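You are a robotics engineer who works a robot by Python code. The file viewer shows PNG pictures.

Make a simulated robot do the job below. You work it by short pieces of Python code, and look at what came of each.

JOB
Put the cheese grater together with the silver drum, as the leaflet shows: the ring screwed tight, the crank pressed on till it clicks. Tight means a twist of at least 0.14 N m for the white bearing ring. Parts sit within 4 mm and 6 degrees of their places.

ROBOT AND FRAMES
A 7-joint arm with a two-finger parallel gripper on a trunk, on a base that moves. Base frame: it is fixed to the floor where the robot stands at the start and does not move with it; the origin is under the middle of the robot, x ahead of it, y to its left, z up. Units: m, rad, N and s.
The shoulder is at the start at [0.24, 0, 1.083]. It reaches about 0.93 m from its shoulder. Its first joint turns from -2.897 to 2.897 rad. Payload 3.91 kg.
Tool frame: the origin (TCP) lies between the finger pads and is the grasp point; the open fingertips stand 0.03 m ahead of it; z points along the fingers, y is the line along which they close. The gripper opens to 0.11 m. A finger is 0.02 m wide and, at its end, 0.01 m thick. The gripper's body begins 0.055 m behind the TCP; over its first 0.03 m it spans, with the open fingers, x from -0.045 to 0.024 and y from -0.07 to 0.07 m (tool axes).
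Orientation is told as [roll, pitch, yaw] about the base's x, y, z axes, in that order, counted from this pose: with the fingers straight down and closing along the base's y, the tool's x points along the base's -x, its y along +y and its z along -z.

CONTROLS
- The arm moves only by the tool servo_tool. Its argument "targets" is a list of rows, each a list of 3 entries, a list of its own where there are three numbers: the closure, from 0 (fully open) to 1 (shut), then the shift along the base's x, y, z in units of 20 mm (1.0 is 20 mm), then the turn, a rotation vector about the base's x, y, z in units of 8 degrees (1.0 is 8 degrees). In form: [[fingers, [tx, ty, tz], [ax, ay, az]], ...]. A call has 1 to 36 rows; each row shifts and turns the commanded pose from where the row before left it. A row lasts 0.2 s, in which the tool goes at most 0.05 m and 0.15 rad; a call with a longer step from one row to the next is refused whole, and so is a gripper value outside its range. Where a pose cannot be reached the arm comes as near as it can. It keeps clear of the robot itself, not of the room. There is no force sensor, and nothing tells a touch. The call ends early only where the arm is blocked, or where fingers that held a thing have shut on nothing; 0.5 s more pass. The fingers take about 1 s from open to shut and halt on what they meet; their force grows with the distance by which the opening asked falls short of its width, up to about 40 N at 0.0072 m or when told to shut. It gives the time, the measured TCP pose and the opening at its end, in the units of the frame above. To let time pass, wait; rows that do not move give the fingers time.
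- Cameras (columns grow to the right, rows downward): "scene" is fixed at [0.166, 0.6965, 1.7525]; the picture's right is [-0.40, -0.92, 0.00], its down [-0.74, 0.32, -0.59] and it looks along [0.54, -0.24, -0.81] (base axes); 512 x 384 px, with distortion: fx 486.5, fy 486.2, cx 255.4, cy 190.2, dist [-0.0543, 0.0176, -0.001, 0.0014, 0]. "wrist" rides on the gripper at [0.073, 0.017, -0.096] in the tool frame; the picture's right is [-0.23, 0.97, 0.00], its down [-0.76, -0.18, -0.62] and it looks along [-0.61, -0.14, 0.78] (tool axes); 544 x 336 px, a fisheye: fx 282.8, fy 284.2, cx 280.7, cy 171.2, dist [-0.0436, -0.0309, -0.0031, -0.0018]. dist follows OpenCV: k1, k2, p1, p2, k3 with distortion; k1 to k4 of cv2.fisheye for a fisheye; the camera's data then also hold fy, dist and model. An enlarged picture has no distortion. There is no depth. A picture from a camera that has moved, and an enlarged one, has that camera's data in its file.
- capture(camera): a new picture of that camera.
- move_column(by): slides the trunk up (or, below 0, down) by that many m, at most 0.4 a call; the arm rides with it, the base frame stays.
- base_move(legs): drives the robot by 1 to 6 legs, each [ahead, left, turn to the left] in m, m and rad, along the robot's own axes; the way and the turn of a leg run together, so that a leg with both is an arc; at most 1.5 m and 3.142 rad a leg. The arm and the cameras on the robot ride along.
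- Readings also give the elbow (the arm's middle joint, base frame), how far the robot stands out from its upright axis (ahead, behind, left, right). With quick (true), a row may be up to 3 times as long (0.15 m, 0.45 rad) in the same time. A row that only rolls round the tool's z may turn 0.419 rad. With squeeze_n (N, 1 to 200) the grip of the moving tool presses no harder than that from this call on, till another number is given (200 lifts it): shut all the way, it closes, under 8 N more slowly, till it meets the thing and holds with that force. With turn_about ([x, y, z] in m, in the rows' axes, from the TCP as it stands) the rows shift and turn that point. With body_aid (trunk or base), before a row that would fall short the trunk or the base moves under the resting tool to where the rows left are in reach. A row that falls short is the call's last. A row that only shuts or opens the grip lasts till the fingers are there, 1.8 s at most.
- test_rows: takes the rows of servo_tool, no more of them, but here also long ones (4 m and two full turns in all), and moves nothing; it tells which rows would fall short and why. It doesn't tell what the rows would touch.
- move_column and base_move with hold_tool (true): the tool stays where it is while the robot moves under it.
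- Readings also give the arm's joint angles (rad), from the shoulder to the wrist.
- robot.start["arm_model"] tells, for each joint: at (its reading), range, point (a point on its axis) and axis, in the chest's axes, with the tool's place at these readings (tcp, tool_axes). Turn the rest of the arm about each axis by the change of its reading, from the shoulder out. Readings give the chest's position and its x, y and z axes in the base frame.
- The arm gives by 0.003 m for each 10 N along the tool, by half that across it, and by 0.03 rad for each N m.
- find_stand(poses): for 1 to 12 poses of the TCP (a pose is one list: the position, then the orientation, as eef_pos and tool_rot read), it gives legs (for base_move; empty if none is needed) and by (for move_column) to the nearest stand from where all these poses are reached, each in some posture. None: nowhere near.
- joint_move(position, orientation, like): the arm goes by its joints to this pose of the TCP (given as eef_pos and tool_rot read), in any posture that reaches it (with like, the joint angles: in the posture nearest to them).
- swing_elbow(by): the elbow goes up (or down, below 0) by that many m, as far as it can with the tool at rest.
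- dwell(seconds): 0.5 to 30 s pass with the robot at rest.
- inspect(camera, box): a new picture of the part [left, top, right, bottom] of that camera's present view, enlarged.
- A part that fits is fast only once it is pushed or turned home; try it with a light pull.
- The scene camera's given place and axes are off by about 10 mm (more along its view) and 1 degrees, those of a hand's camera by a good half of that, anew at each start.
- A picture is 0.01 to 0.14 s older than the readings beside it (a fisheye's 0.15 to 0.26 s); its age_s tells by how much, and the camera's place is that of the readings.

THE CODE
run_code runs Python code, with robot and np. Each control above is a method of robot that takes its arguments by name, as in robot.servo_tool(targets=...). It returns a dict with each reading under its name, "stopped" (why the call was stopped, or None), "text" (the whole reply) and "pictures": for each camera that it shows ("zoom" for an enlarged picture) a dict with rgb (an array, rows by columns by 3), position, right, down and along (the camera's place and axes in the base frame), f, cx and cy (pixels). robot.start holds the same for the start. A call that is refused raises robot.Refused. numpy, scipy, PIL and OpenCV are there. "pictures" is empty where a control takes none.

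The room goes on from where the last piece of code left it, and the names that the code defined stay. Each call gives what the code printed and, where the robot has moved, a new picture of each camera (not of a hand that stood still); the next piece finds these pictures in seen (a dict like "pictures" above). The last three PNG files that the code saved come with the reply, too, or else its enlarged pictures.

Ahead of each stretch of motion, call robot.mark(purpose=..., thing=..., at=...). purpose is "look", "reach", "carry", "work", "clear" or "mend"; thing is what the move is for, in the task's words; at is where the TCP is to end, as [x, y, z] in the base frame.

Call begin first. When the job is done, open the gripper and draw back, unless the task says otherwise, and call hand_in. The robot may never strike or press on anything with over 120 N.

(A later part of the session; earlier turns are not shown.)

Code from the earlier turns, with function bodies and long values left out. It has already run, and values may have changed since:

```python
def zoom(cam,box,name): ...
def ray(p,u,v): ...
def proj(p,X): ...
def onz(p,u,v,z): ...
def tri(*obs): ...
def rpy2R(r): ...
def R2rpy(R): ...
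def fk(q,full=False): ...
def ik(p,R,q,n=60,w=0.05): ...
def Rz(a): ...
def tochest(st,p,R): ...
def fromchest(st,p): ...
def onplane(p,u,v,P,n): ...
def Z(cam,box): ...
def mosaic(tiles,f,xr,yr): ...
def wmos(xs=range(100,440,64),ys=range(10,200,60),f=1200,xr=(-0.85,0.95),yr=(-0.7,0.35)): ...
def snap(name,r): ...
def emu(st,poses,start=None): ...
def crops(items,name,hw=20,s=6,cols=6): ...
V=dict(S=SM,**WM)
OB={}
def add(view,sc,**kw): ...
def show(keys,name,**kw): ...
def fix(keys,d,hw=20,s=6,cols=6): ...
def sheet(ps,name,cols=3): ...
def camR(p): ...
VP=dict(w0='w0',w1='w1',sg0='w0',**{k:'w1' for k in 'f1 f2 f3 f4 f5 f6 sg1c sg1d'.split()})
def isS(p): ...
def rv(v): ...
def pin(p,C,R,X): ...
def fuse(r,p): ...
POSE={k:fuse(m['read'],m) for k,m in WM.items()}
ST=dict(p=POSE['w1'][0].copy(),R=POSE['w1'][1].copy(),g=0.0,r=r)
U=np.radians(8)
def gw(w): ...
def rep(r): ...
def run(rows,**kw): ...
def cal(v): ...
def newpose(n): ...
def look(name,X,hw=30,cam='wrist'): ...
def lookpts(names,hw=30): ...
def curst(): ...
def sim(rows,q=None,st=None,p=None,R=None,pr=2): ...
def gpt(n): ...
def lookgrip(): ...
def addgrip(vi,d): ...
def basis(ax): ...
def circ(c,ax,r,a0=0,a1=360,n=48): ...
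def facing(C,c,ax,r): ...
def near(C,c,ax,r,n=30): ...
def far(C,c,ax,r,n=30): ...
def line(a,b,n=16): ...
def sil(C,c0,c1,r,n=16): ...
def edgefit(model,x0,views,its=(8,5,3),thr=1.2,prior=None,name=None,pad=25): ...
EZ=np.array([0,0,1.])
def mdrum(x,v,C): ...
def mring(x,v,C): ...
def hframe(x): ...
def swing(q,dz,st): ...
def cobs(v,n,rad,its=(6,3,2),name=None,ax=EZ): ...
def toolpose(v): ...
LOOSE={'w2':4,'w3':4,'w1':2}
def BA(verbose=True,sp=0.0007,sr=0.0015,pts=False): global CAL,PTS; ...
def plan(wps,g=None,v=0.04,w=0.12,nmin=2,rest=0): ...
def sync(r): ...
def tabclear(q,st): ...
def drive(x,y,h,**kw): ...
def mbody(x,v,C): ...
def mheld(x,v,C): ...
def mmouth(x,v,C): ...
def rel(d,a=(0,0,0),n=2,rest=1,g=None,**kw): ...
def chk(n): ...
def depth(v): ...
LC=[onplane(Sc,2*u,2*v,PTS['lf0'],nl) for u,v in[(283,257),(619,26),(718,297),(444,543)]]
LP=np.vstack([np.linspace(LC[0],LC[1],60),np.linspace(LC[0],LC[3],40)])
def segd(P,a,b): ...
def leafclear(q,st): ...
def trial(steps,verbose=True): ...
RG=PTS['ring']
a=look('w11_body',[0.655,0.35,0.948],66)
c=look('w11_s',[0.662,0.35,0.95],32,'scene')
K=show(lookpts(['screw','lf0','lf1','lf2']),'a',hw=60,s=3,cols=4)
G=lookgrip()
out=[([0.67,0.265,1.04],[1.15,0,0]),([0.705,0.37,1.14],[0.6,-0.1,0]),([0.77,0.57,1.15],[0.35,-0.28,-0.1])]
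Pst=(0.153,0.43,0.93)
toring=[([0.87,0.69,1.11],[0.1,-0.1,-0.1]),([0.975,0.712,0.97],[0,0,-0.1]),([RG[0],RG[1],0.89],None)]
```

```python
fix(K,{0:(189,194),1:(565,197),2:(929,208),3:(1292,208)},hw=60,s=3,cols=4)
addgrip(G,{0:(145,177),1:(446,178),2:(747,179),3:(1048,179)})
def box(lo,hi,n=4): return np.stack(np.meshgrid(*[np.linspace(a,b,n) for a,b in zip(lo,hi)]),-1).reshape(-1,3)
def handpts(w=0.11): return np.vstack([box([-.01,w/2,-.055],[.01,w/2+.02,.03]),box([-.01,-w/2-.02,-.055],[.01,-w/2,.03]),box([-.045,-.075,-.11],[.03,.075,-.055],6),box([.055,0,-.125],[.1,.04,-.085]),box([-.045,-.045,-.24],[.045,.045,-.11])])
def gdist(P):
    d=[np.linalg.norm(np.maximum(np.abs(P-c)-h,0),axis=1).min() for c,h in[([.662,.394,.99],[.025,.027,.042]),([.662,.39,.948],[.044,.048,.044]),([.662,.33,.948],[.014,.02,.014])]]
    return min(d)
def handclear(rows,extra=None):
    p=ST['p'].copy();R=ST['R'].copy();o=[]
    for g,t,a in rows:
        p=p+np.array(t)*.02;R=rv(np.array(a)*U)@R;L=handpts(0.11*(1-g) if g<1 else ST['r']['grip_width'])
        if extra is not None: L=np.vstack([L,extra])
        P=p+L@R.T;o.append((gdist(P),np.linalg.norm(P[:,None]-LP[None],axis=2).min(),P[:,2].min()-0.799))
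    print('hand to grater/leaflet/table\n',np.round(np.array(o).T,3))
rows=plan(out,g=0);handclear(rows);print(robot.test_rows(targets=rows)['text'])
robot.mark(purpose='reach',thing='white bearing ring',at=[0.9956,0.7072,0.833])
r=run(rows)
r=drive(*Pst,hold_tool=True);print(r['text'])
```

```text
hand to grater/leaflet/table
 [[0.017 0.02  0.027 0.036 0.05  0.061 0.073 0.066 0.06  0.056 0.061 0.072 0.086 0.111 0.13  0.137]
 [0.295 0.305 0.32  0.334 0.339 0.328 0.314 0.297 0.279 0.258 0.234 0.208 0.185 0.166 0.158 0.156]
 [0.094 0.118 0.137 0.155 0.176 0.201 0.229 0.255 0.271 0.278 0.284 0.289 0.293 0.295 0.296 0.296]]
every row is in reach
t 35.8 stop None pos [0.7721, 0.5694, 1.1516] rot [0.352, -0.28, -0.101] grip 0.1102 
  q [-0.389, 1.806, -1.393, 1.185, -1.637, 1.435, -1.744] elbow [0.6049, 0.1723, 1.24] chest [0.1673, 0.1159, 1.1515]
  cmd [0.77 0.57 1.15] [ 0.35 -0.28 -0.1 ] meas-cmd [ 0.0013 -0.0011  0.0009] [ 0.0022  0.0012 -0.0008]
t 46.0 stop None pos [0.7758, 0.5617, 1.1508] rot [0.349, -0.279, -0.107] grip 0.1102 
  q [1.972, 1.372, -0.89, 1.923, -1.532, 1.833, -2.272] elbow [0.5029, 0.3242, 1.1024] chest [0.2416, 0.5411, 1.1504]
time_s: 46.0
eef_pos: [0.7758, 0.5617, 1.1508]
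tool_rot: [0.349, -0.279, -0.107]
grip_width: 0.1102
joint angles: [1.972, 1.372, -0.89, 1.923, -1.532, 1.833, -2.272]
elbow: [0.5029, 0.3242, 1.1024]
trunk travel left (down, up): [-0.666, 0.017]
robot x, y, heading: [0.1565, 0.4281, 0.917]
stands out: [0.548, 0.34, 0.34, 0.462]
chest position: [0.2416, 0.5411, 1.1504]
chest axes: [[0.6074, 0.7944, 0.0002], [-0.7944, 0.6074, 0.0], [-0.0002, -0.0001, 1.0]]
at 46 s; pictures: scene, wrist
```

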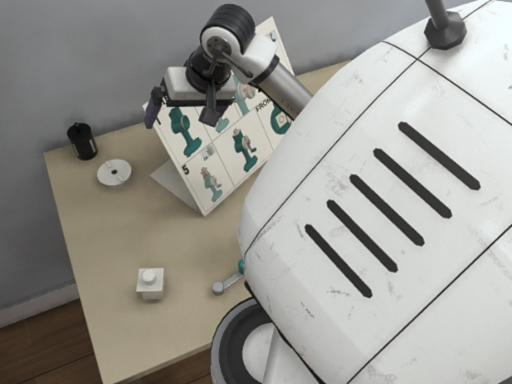

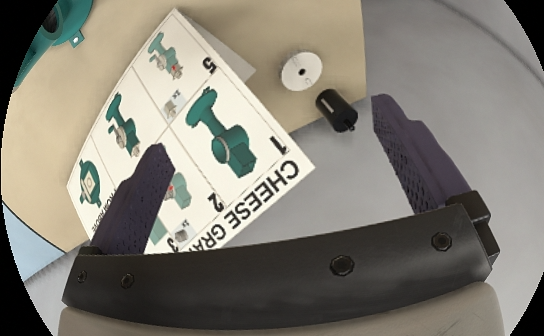

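```python
newpose('w12');LOOSE['w12']=2
PTS['lcorner']=LC[0];OB[('S','lcorner')]=np.array([566.,514])
K=show(lookpts(['lf0','lf2','ring','lcorner','lback'])+[('S','lcorner')],'a',hw=60,s=3,cols=4)
toring=[([0.84,0.72,1.12],[0.1,-0.1,-0.1]),([0.955,0.74,0.98],[0,0,-0.08]),([RG[0],RG[1],0.885],None)]
trial([('go',toring),('go',[([RG[0],RG[1],0.833],None)])]);rows=plan(toring,rest=1);handclear(rows);print(robot.test_rows(targets=rows+[[0,[0,0,-2.6],[0,0,0]]])['text'])
```

```text
go [0.995 0.707 0.885] [-0.    0.   -0.08] q [ 1.14  1.41 -1.39  0.69 -1.81  1.57 -2.6 ] elb [0.66 0.58 1.1 ] clear tab,grater,leaf [0.29  0.123 0.25  0.069 0.121] err 0.0
go [0.995 0.707 0.833] [-0.    0.   -0.08] q [ 1.1   1.35 -1.4   0.62 -1.83  1.49 -2.64] elb [0.66 0.59 1.08] clear tab,grater,leaf [0.238 0.153 0.242 0.064 0.121] err 0.0
hand to grater/leaflet/table
 [[0.148 0.175 0.208 0.237 0.256 0.267 0.279 0.294 0.308 0.317 0.321 0.322 0.321 0.321 0.321]
 [0.148 0.129 0.113 0.099 0.088 0.072 0.056 0.05  0.053 0.056 0.053 0.062 0.065 0.063 0.063]
 [0.298 0.299 0.297 0.292 0.285 0.273 0.249 0.217 0.182 0.148 0.115 0.082 0.062 0.056 0.056]]
every row is in reach
at 46 s; pictures: scene, wrist, a.png
```

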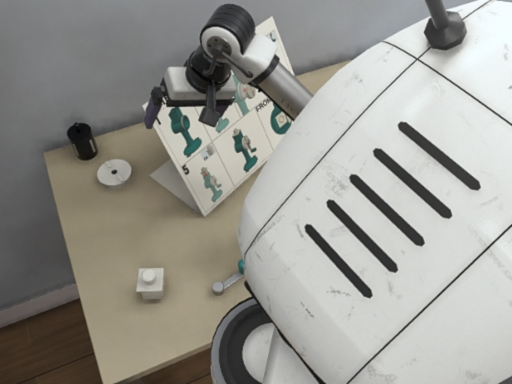

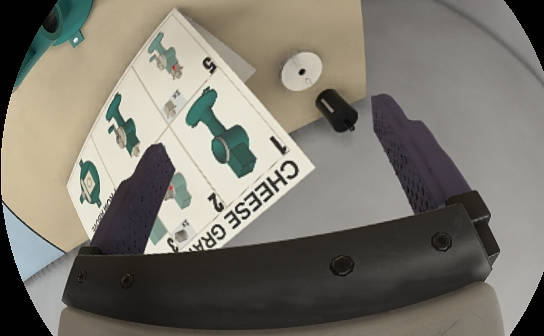

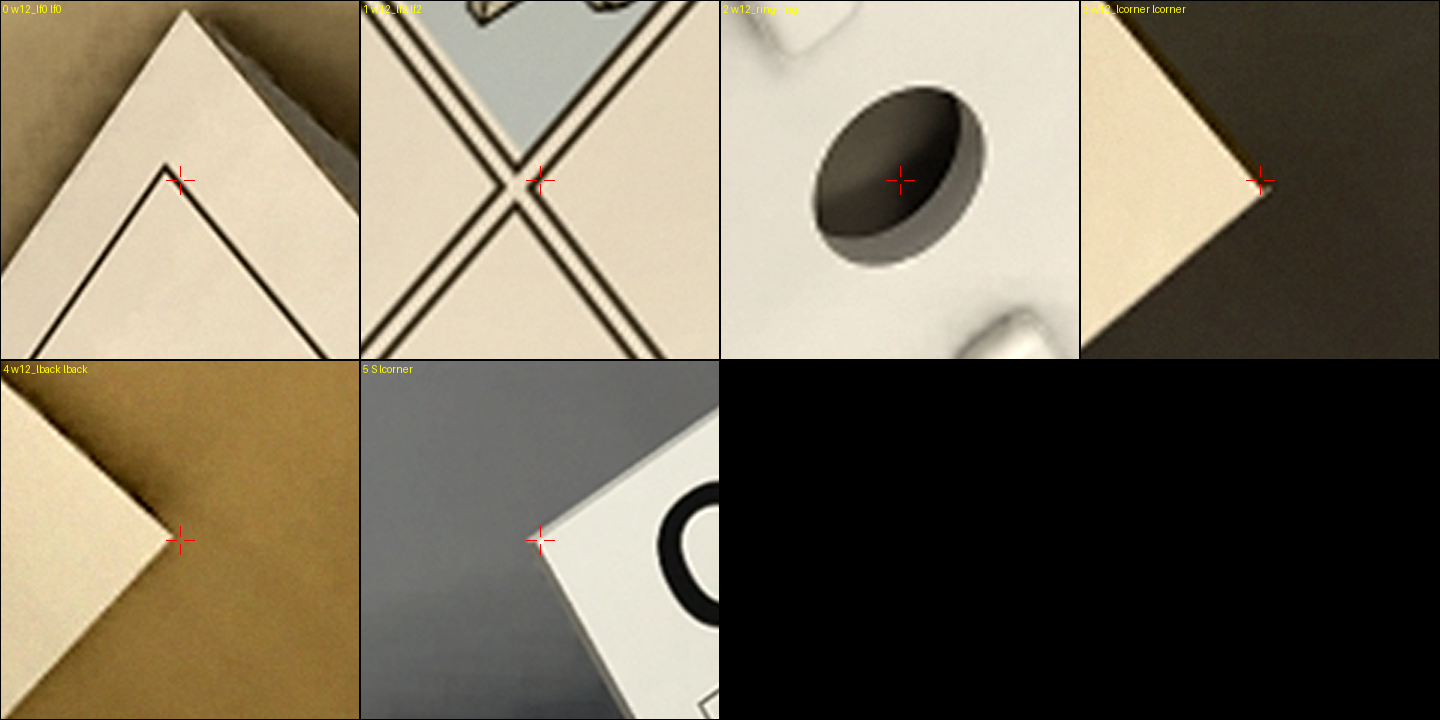

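```python
fix(K,{0:(165,167),1:(516,187),2:(898,176),3:(1262,192),4:(174,538),5:(536,542)},hw=60,s=3,cols=4)
r=run(rows);newpose('w13')
q=np.array(r['joint angles']);print(leafclear(q,curst()))
look('w13_ring',PTS['ring'],66);look('w13_s',PTS['lcorner']+[0,0.06,0],56,'scene');look('w13_s2',PTS['ring']+[0,0,0.03],48,'scene')
sheet([V['w13_ring'],V['w13_s'],V['w13_s2']],'b')
cobs('w13_ring','ring',0.0077,its=(8,4,2))
K=show(lookpts(['lback'])+[('w13_ring','ring')],'a',hw=60,s=3,cols=4)
G=lookgrip()
```

```text
t 49.1 stop None pos [0.9968, 0.708, 0.8832] rot [0.002, 0.005, -0.079] grip 0.1102 
  q [1.131, 1.471, -1.552, 0.67, -1.644, 1.506, -2.602] elbow [0.6593, 0.582, 1.1172] chest [0.2418, 0.5413, 1.1508]
  cmd [0.9954 0.7072 0.885 ] [-0.    0.   -0.08] meas-cmd [ 0.0008  0.0005 -0.0018] [ 0.0022  0.0038 -0.0005]
[np.float64(0.255), np.float64(0.07), np.float64(0.123)]
fit [-0.0018 -0.0008  0.0075] medres 0.21 n 60
    w13_ring ring [0. 0.]
at 49 s; pictures: scene, wrist, b.png, a.png, c.png
```

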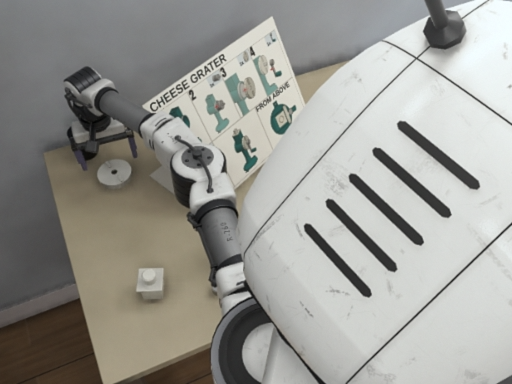

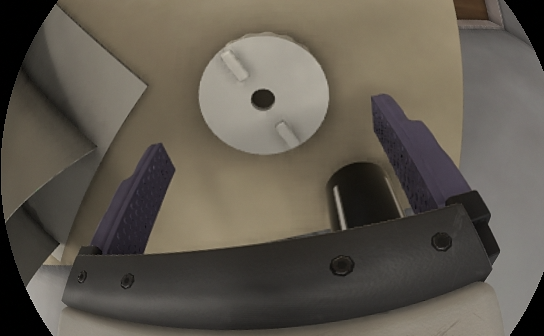

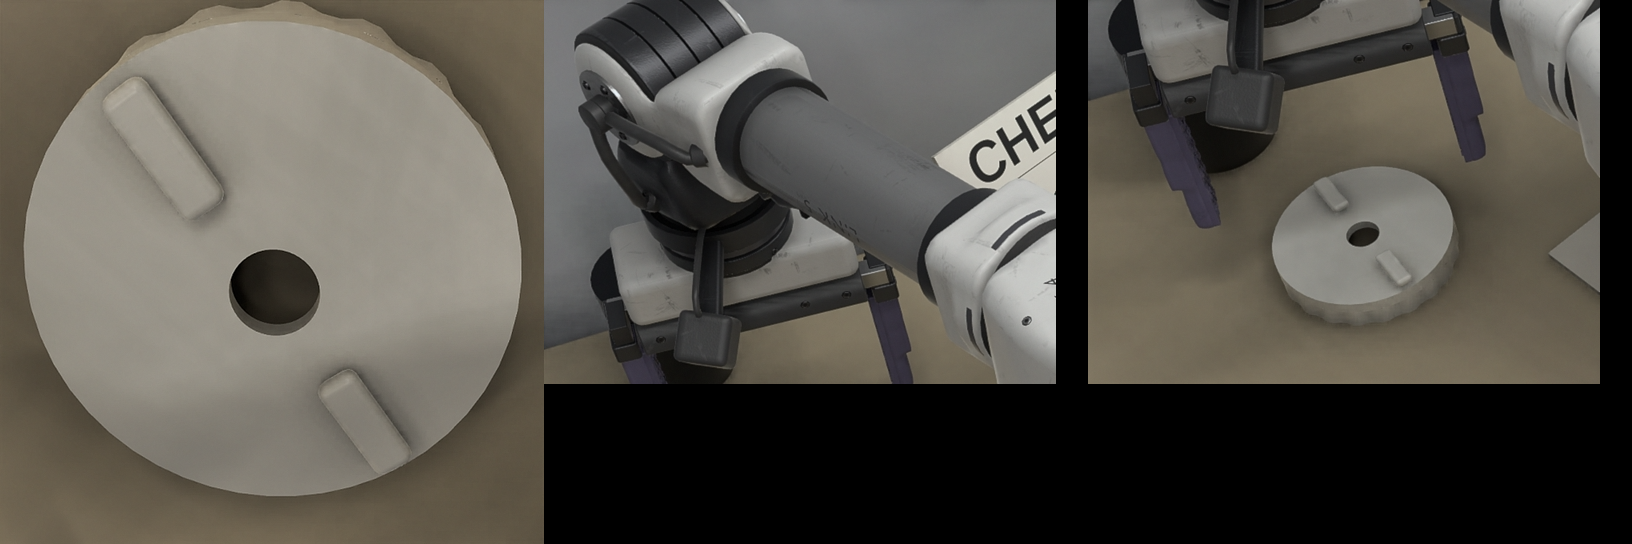

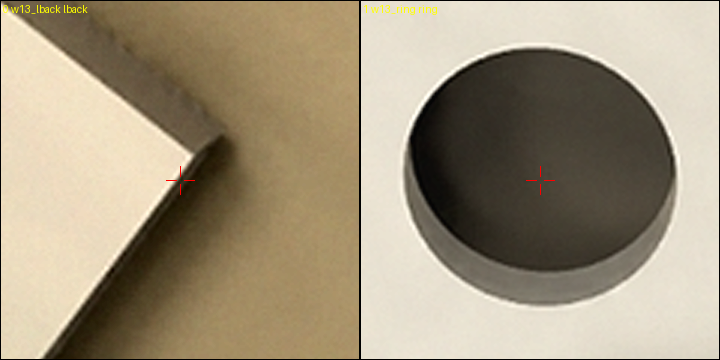

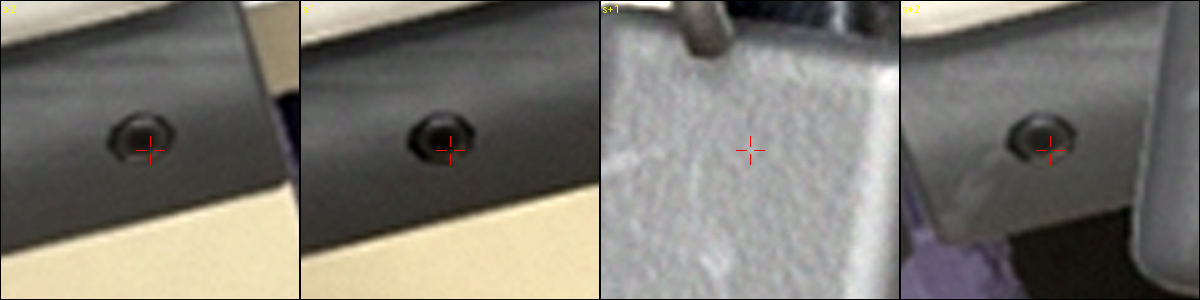

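```python
fix(K,{0:(194,154)},hw=60,s=3,cols=4)
addgrip(G,{0:(142,139),1:(442,139),3:(1041,140)})
BA(pts=['screw','screw2','hub','knob','ring','lback','lcorner'])
xr=edgefit(lambda x,v,C:mring(x,v,C)[:2],[*PTS['ring'],0.042,0.0077,0.799],['S','w1','w2_ring','w13_ring'],its=(6,3,2),name='b')
xr2=edgefit(lambda x,v,C:[near(C,[xr[0],xr[1],x[0]],EZ,0.0432)],[0.799],['S','w1','w2_ring','w3_ring'],its=(6,3,2),name='a')
t,R=CAL['P']['w13'];print(t,R2rpy(R),xr[:3]-t)
```

```text
cost 68.01935656843061 n 179
[('w2_lf2', 'lf2', array([-0.6,  3.3])), ('w2_lback', 'lback', array([ 3.5, -0.9])), ('w6_screw', 'screw', array([-2.4, -1.6])), ('w6_lf1', 'lf1', array([0.9, 2.1])), ('w11_screw', 'screw', array([2.3, 1.2])), ('w13_ring', 'ring', array([ 3.2, -0.3]))]
scene [-0.0038  0.0164  0.001  -0.0138 -0.0046 -0.0152] [0.001  0.0009 0.0012 0.0009 0.001  0.0007]
wrist [-0.0035  0.0073  0.0037 -0.0067  0.0036  0.0031] [0.0003 0.0001 0.0005 0.0007 0.001  0.0008]
g [ 0.0096  0.0557  0.0301  0.0231 -0.0641  0.0252  0.0459]
w0 [ 0.0002 -0.      0.0004  0.0008  0.0001  0.0012]
w1 [ 0.001  -0.0002 -0.0004  0.0007 -0.0003 -0.001 ]
w2 [-0.0027 -0.0003  0.0017 -0.0015  0.0019  0.0013]
w3 [ 0.0002 -0.0011  0.0032 -0.0021  0.0004 -0.0011]
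w2s [ 0.0002  0.0002  0.0002 -0.0001  0.0001  0.    ]
w3s [-0.0002 -0.0003 -0.0001  0.0001 -0.0001  0.    ]
w4 [ 0.0006 -0.0004 -0.0006  0.0008 -0.0004  0.0003]
w5 [-0.0006 -0.0009 -0.0007 -0.0018  0.0025  0.    ]
w6 [-0.0006  0.0007  0.0013  0.0016 -0.0031  0.0019]
w7 [-0.0002 -0.0008 -0.0005 -0.0002  0.0013 -0.0009]
w11 [-0.0012  0.0008 -0.001  -0.0001  0.0016  0.0003]
w12 [ 0.0011  0.0008 -0.0014 -0.0015 -0.0008  0.0007]
w13 [ 0.0007  0.0001  0.0008 -0.0004 -0.0015  0.0019]
hub [0.6002 0.5879 0.8182] [0.0005 0.0004 0.0005]
knob [0.6559 0.7134 0.8735] [0.0005 0.0004 0.0006]
lback [0.9601 0.6297 0.8005] [0.0006 0.0004 0.0007]
lcorner [0.9212 0.6118 1.0638] [0.0012 0.0004 0.001 ]
ring [0.9947 0.7066 0.815 ] [0.0007 0.0004 0.0007]
screw [0.5895 0.3932 0.8053] [0.0004 0.0004 0.0005]
screw2 [0.7337 0.3934 0.8054] [0.0004 0.0005 0.0005]
fit [0.9946 0.7069 0.8151 0.0419 0.0077 0.799 ] medres 0.23 n 241
fit [0.8014] medres 1.12 n 76
[0.9969 0.7078 0.884 ] [ 0.0017  0.0024 -0.0786] [-0.0023 -0.001  -0.0688]
at 49 s; pictures: b.png, a.png
```

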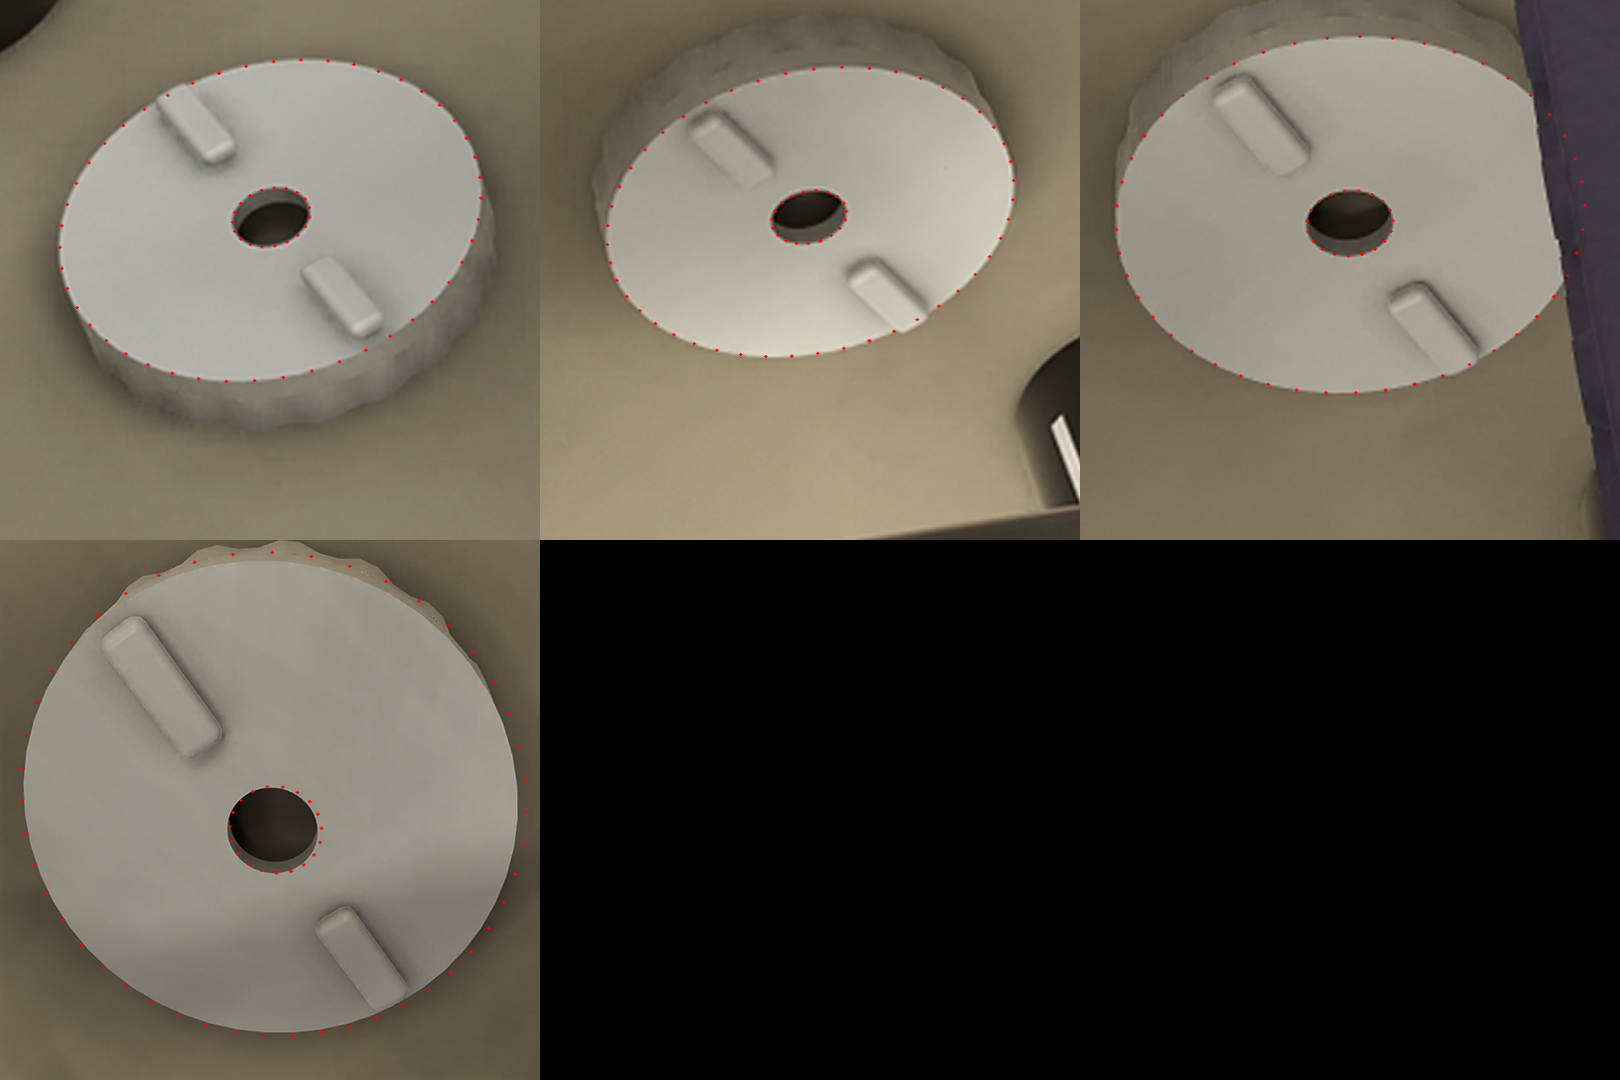

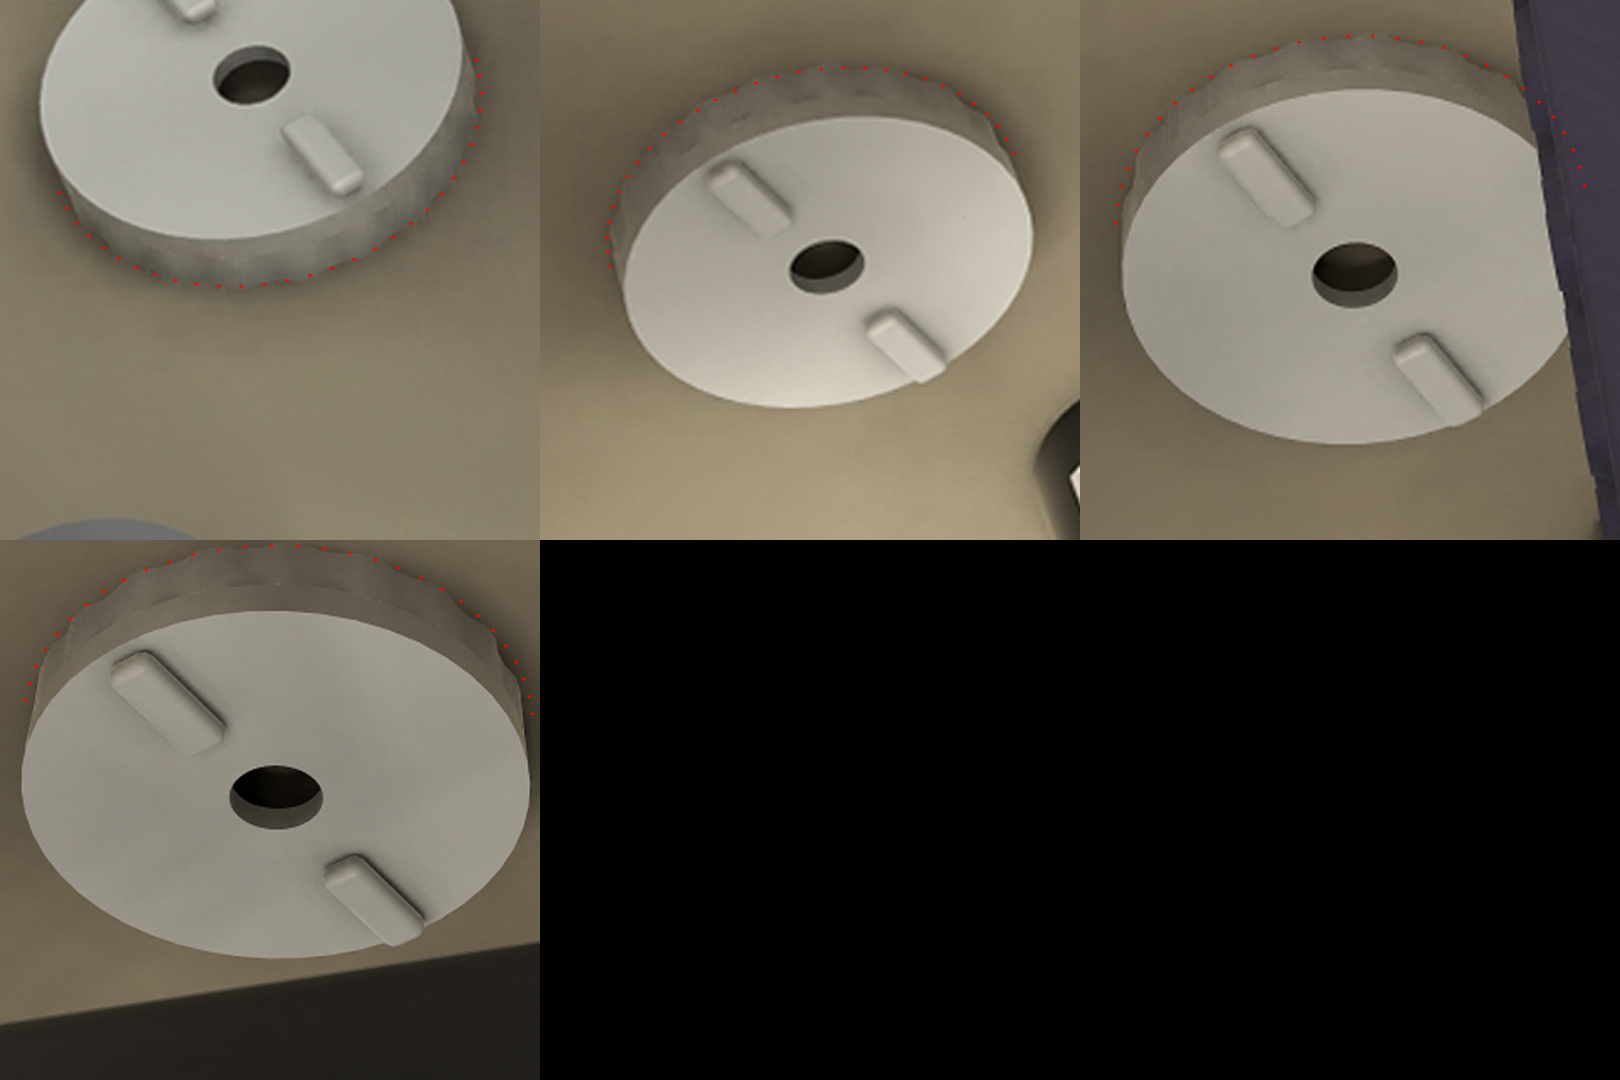

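```python
for k in [('w2_lback','lback'),('w12_lback','lback'),('w1','lback')]: OB.pop(k,None)
BA(pts=['ring','lback'])
for v in ['S','w1','w2_ring','w3_ring','w12_ring','w13_s2','w13_ring']:
    x=edgefit(lambda x,v,C:[circ([x[0],x[1],PTS['ring'][2]],EZ,x[2],n=120),circ([x[0],x[1],PTS['ring'][2]],EZ,x[3],n=30)],[*PTS['ring'][:2],0.0415,0.0076],[v],its=(10,6,3,2))
x=edgefit(lambda x,v,C:[circ(x[:3],EZ+[x[4],x[5],0],0.0419,n=120),circ(x[:3],EZ,x[3],n=30)],[*PTS['ring'],0.0076,0,0],['w13_ring'],its=(14,10,6,3,2),name='a')
t,R=CAL['P']['w13'];print(t,R2rpy(R),x[:3]-t)
```

```text
cost 56.47149446505714 n 173
[('w2_lf2', 'lf2', array([-0.2,  2.9])), ('w6_screw', 'screw', array([-2.4, -1.7])), ('w6_lf1', 'lf1', array([1. , 2.1])), ('w11_screw', 'screw', array([2.3, 1.2]))]
scene [-0.0037  0.0162  0.0005 -0.0138 -0.0047 -0.0149] [0.001  0.0009 0.0012 0.0009 0.001  0.0007]
wrist [-0.0036  0.0073  0.004  -0.0069  0.0036  0.0031] [0.0003 0.0001 0.0005 0.0007 0.001  0.0008]
g [ 0.0096  0.0556  0.0302  0.0231 -0.0639  0.0251  0.0459]
w0 [ 0.0004  0.      0.0005  0.0008 -0.0001  0.0013]
w1 [ 0.0009 -0.0003 -0.0002  0.0007 -0.0006 -0.0009]
w2 [-0.0029 -0.0003  0.002  -0.0018  0.0014  0.0011]
w3 [-0.0002 -0.0011  0.0037 -0.0019 -0.0002 -0.0006]
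w2s [ 0.0002  0.0001  0.0002 -0.0001  0.0001  0.    ]
w3s [-0.0002 -0.0004 -0.0001  0.0001 -0.0001  0.    ]
w4 [ 0.0005 -0.0005 -0.0003  0.0002 -0.0006  0.0005]
w5 [-0.0006 -0.0009 -0.0006 -0.0018  0.0024  0.0002]
w6 [-0.0006  0.0008  0.0013  0.0016 -0.0032  0.002 ]
w7 [-0.0002 -0.0008 -0.0004 -0.0001  0.0013 -0.0008]
w11 [-0.0012  0.0008 -0.0009 -0.0002  0.0014  0.0003]
w12 [ 0.0006  0.0007 -0.0011 -0.0015 -0.0018  0.0008]
w13 [ 0.0012  0.0001  0.0001  0.0006 -0.0006  0.001 ]
lback [0.9605 0.6298 0.7995] [0.0007 0.0005 0.0008]
ring [0.9947 0.7067 0.8153] [0.0007 0.0004 0.0007]
fit [0.9945 0.7069 0.042  0.0076] medres 0.02 n 148
fit [0.9947 0.7068 0.042  0.0077] medres 0.24 n 150
fit [0.9948 0.7067 0.0419 0.0077] medres 0.24 n 139
fit [0.9946 0.7068 0.0419 0.0077] medres 0.24 n 148
fit [0.9948 0.7068 0.0419 0.0077] medres 0.24 n 147
fit [0.9945 0.7069 0.042  0.0076] medres 0.24 n 147
fit [0.9947 0.7066 0.0407 0.0075] medres 0.23 n 147
fit [ 0.9966  0.7057  0.8104  0.0077 -0.0001 -0.0002] medres 0.22 n 147
[0.9974 0.7079 0.8833] [ 0.0025  0.0034 -0.0795] [-0.0008 -0.0022 -0.0729]
at 49 s; pictures: a.png
```

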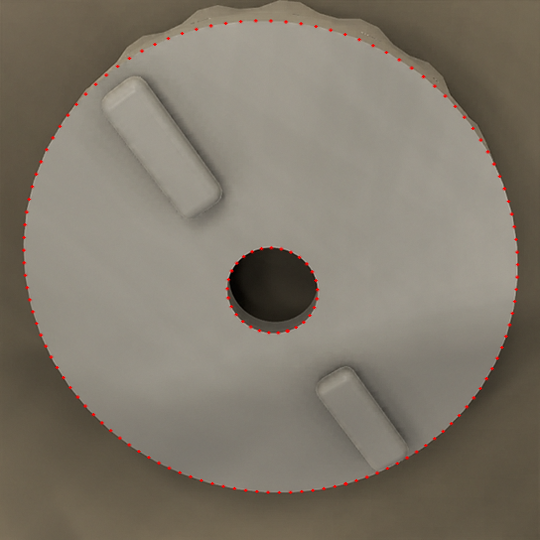

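```python
def settle(s=0.5):
    r=robot.dwell(seconds=s);ST['r']=r;rep(r);ST['m']=fuse(r,robot.capture(camera='wrist')['pictures']['wrist']);print('  meas',ST['m'][0],R2rpy(ST['m'][1]))
settle();newpose('w14')
look('w14_ring',PTS['ring'],70)
x=edgefit(lambda x,v,C:[circ(x[:3],EZ+[x[4],x[5],0],0.042,n=120),circ(x[:3],EZ,x[3],n=30)],[0.9955,0.706,0.812,0.0076,0,0],['w14_ring'],its=(14,10,6,3,2),name='a')
print(x[:3]-ST['m'][0])
G=lookgrip()
```

```text
t 49.6 stop None pos [0.9968, 0.708, 0.8833] rot [0.002, 0.004, -0.079] grip 0.1102 
  q [1.133, 1.471, -1.553, 0.674, -1.644, 1.506, -2.601] elbow [0.6592, 0.5788, 1.1143] chest [0.2418, 0.5413, 1.1508]
  meas [0.9962 0.7077 0.8833] [ 0.0017  0.0027 -0.0805]
fit [0.9948 0.707  0.8132 0.0078 0.0033 0.0001] medres 0.25 n 143
[-0.0014 -0.0007 -0.0701]
at 50 s; pictures: scene, wrist, a.png, c.png
```

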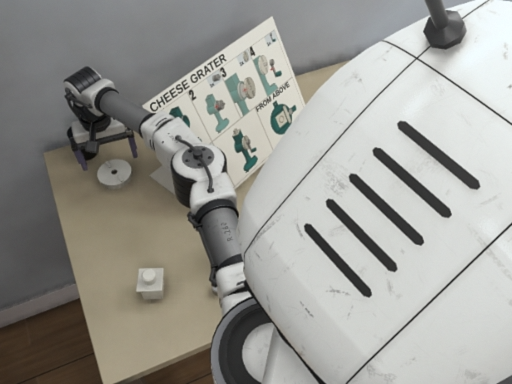

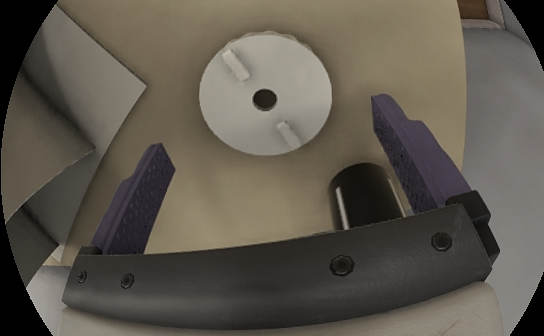

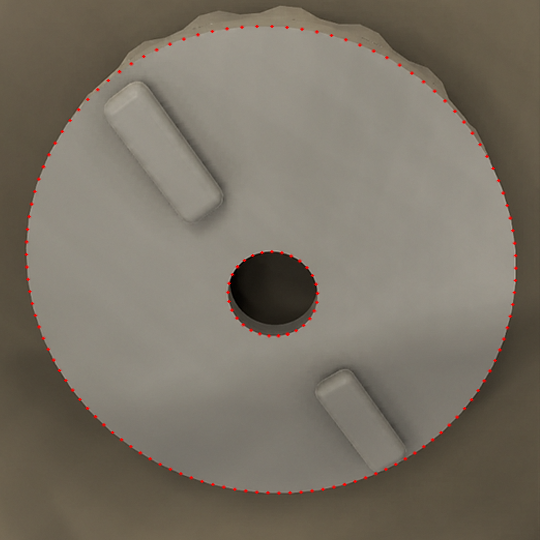

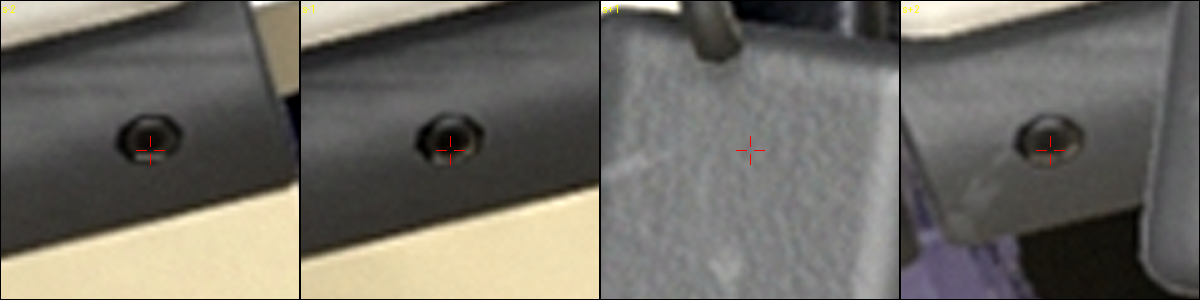

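```python
addgrip(G,{0:(150,140),1:(451,140),3:(1049,141)})
for n in ['w6','w7','w11','w13']:
    POSE[n+'s']=POSE[n];VP[n+'_sg']=n+'s';LOOSE[n]=4;LOOSE[n+'s']=1.5
LOOSE['w2s']=LOOSE['w3s']=1.5
OB[('w14_ring','ring')]=proj(cal('w14_ring'),x[:3])[0];cobs('w14_ring','ring',0.0077,its=(4,2))
cobs('w13_ring','ring',0.0075,its=(4,2))
BA(sp=0.0008,sr=0.002,pts=['ring','lback','screw','screw2','hub','knob'])
x=edgefit(lambda x,v,C:[circ(x[:3],EZ+[x[4],x[5],0],0.042,n=120),circ(x[:3],EZ,x[3],n=30)],[0.9955,0.707,0.813,0.0076,0,0],['w14_ring'],its=(14,10,6,3,2))
for v in ['S','w1','w3_ring','w12_ring']:
    edgefit(lambda x,v,C:[circ([x[0],x[1],PTS['ring'][2]],EZ,x[2],n=120)],[*PTS['ring'][:2],0.042],[v],its=(6,3,2))
t,R=CAL['P']['w14'];print(t,R2rpy(R),x[:3]-t,PTS['ring']-t)
```

```text
fit [-0.      0.      0.0077] medres 0.23 n 60
    w14_ring ring [-0.0022 -0.1147]
fit [0.     0.     0.0075] medres 0.23 n 60
    w13_ring ring [0.0156 0.0296]
cost 21.979639828184713 n 181
[('w2_lf2', 'lf2', array([-0.2,  1.9]))]
scene [-0.004   0.0162  0.0011 -0.0135 -0.0046 -0.0151] [0.0011 0.0011 0.0014 0.001  0.0011 0.0009]
wrist [-0.0034  0.0073  0.0036 -0.0067  0.0031  0.0031] [0.0003 0.0001 0.0006 0.0007 0.0013 0.0009]
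g [ 0.0096  0.0557  0.03    0.0231 -0.0642  0.0252  0.0459]
w0 [ 0.0001 -0.      0.0003  0.001  -0.0001  0.002 ]
w1 [ 0.0008 -0.0002 -0.0003  0.0008  0.     -0.0006]
w2 [-0.0032 -0.0001  0.0021 -0.0013  0.002   0.0017]
w3 [-0.0005 -0.0008  0.0039 -0.0009  0.001   0.0001]
w2s [ 0.0001  0.0002  0.0001 -0.0001  0.      0.    ]
w3s [-0.0003 -0.0002 -0.0002  0.0002 -0.0001 -0.0001]
w4 [ 0.0003 -0.0004 -0.0004  0.0005 -0.0005  0.0003]
w5 [-0.0009 -0.0005 -0.0004 -0.001   0.0019  0.0011]
w6 [-0.0005  0.0008  0.0028  0.0005 -0.0017  0.004 ]
w7 [-0.0002  0.0002  0.      0.      0.0027 -0.0016]
w11 [-0.0016  0.0029 -0.001  -0.0007  0.0003 -0.0016]
w12 [ 0.0006  0.001  -0.0014 -0.001  -0.0014  0.0009]
w13 [ 0.0002  0.0012  0.0026 -0.0011  0.0002  0.0016]
w14 [ 0.0005 -0.0002  0.0003 -0.0006 -0.0003 -0.0001]
w6s [ 0.0001  0.0001 -0.0001 -0.0001  0.      0.    ]
w7s [-0.0006 -0.0004 -0.      0.0003  0.0003 -0.0001]
w11s [-0.0013  0.0006 -0.0011  0.0008 -0.0002 -0.0004]
w13s [ 0.0005  0.0001  0.0005 -0.0002  0.0002  0.0002]
hub [0.5999 0.5883 0.819 ] [0.0005 0.0004 0.0008]
knob [0.6554 0.7136 0.8744] [0.0005 0.0004 0.0008]
lback [0.9596 0.6298 0.801 ] [0.0011 0.0005 0.0015]
ring [0.9946 0.7071 0.8152] [0.0007 0.0005 0.0009]
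screw [0.5893 0.3937 0.8062] [0.0006 0.0005 0.0008]
screw2 [0.7335 0.3938 0.806 ] [0.0006 0.0005 0.0007]
fit [0.9952 0.7068 0.8139 0.0078 0.0027 0.0009] medres 0.24 n 143
fit [0.9946 0.707  0.042 ] medres 0.13 n 118
fit [0.9946 0.7071 0.042 ] medres 0.24 n 119
fit [0.9946 0.7071 0.0419] medres 0.24 n 118
fit [0.9947 0.7071 0.042 ] medres 0.24 n 117
[0.9966 0.7076 0.8836] [ 0.001   0.0023 -0.0806] [-0.0015 -0.0007 -0.0696] [-0.002  -0.0005 -0.0683]
at 50 s; pictures: none, as the robot has not moved
```

```python
r=rel([-0.0018,-0.0006,-0.051],[-0.001,-0.002,0],n=4,rest=0,g=gw(0.1))
settle();newpose('w15');print(leafclear(np.array(r['joint angles']),curst()))
look('w15_ring',PTS['ring'],100);look('w15_s',PTS['ring']+[0,0,0.02],40,'scene');sheet([V['w15_ring'],V['w15_s']],'b')
def ringheld(v,x0=(0,0,0.018,0,0),name='a'):
    t,R=toolpose(v)
    def m(x,v,C):
        c=t+R@x[:3];a=R@np.array([x[3],x[4],1]);return [circ(c,a,0.042,n=120),circ(c,a,0.00775,n=30)]
    return edgefit(m,x0,[v],its=(10,6,3,2),name=name)
ringheld('w15_ring');
```

```text
t 50.8 stop None pos [0.995, 0.7066, 0.8334] rot [0.002, 0.004, -0.079] grip 0.0999 
  q [1.11, 1.403, -1.576, 0.62, -1.662, 1.433, -2.627] elbow [0.6582, 0.5883, 1.0908] chest [0.2418, 0.5412, 1.1508]
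  cmd [0.9936 0.7066 0.834 ] [-0.0008 -0.0021 -0.08  ] meas-cmd [ 0.001   0.0001 -0.0014] [0.0025 0.0053 0.0004]
t 51.3 stop None pos [0.9952, 0.707, 0.8338] rot [0.002, 0.004, -0.079] grip 0.0999 
  q [1.108, 1.405, -1.576, 0.618, -1.662, 1.433, -2.627] elbow [0.6593, 0.5887, 1.0892] chest [0.2418, 0.5413, 1.1508]
  meas [0.9948 0.7072 0.8329] [ 0.0013  0.0032 -0.0796]
[np.float64(0.246), np.float64(0.065), np.float64(0.123)]
fit [-0.0003  0.0004  0.0181 -0.0006 -0.002 ] medres 0.23 n 146
at 51 s; pictures: scene, wrist, b.png, a.png
```

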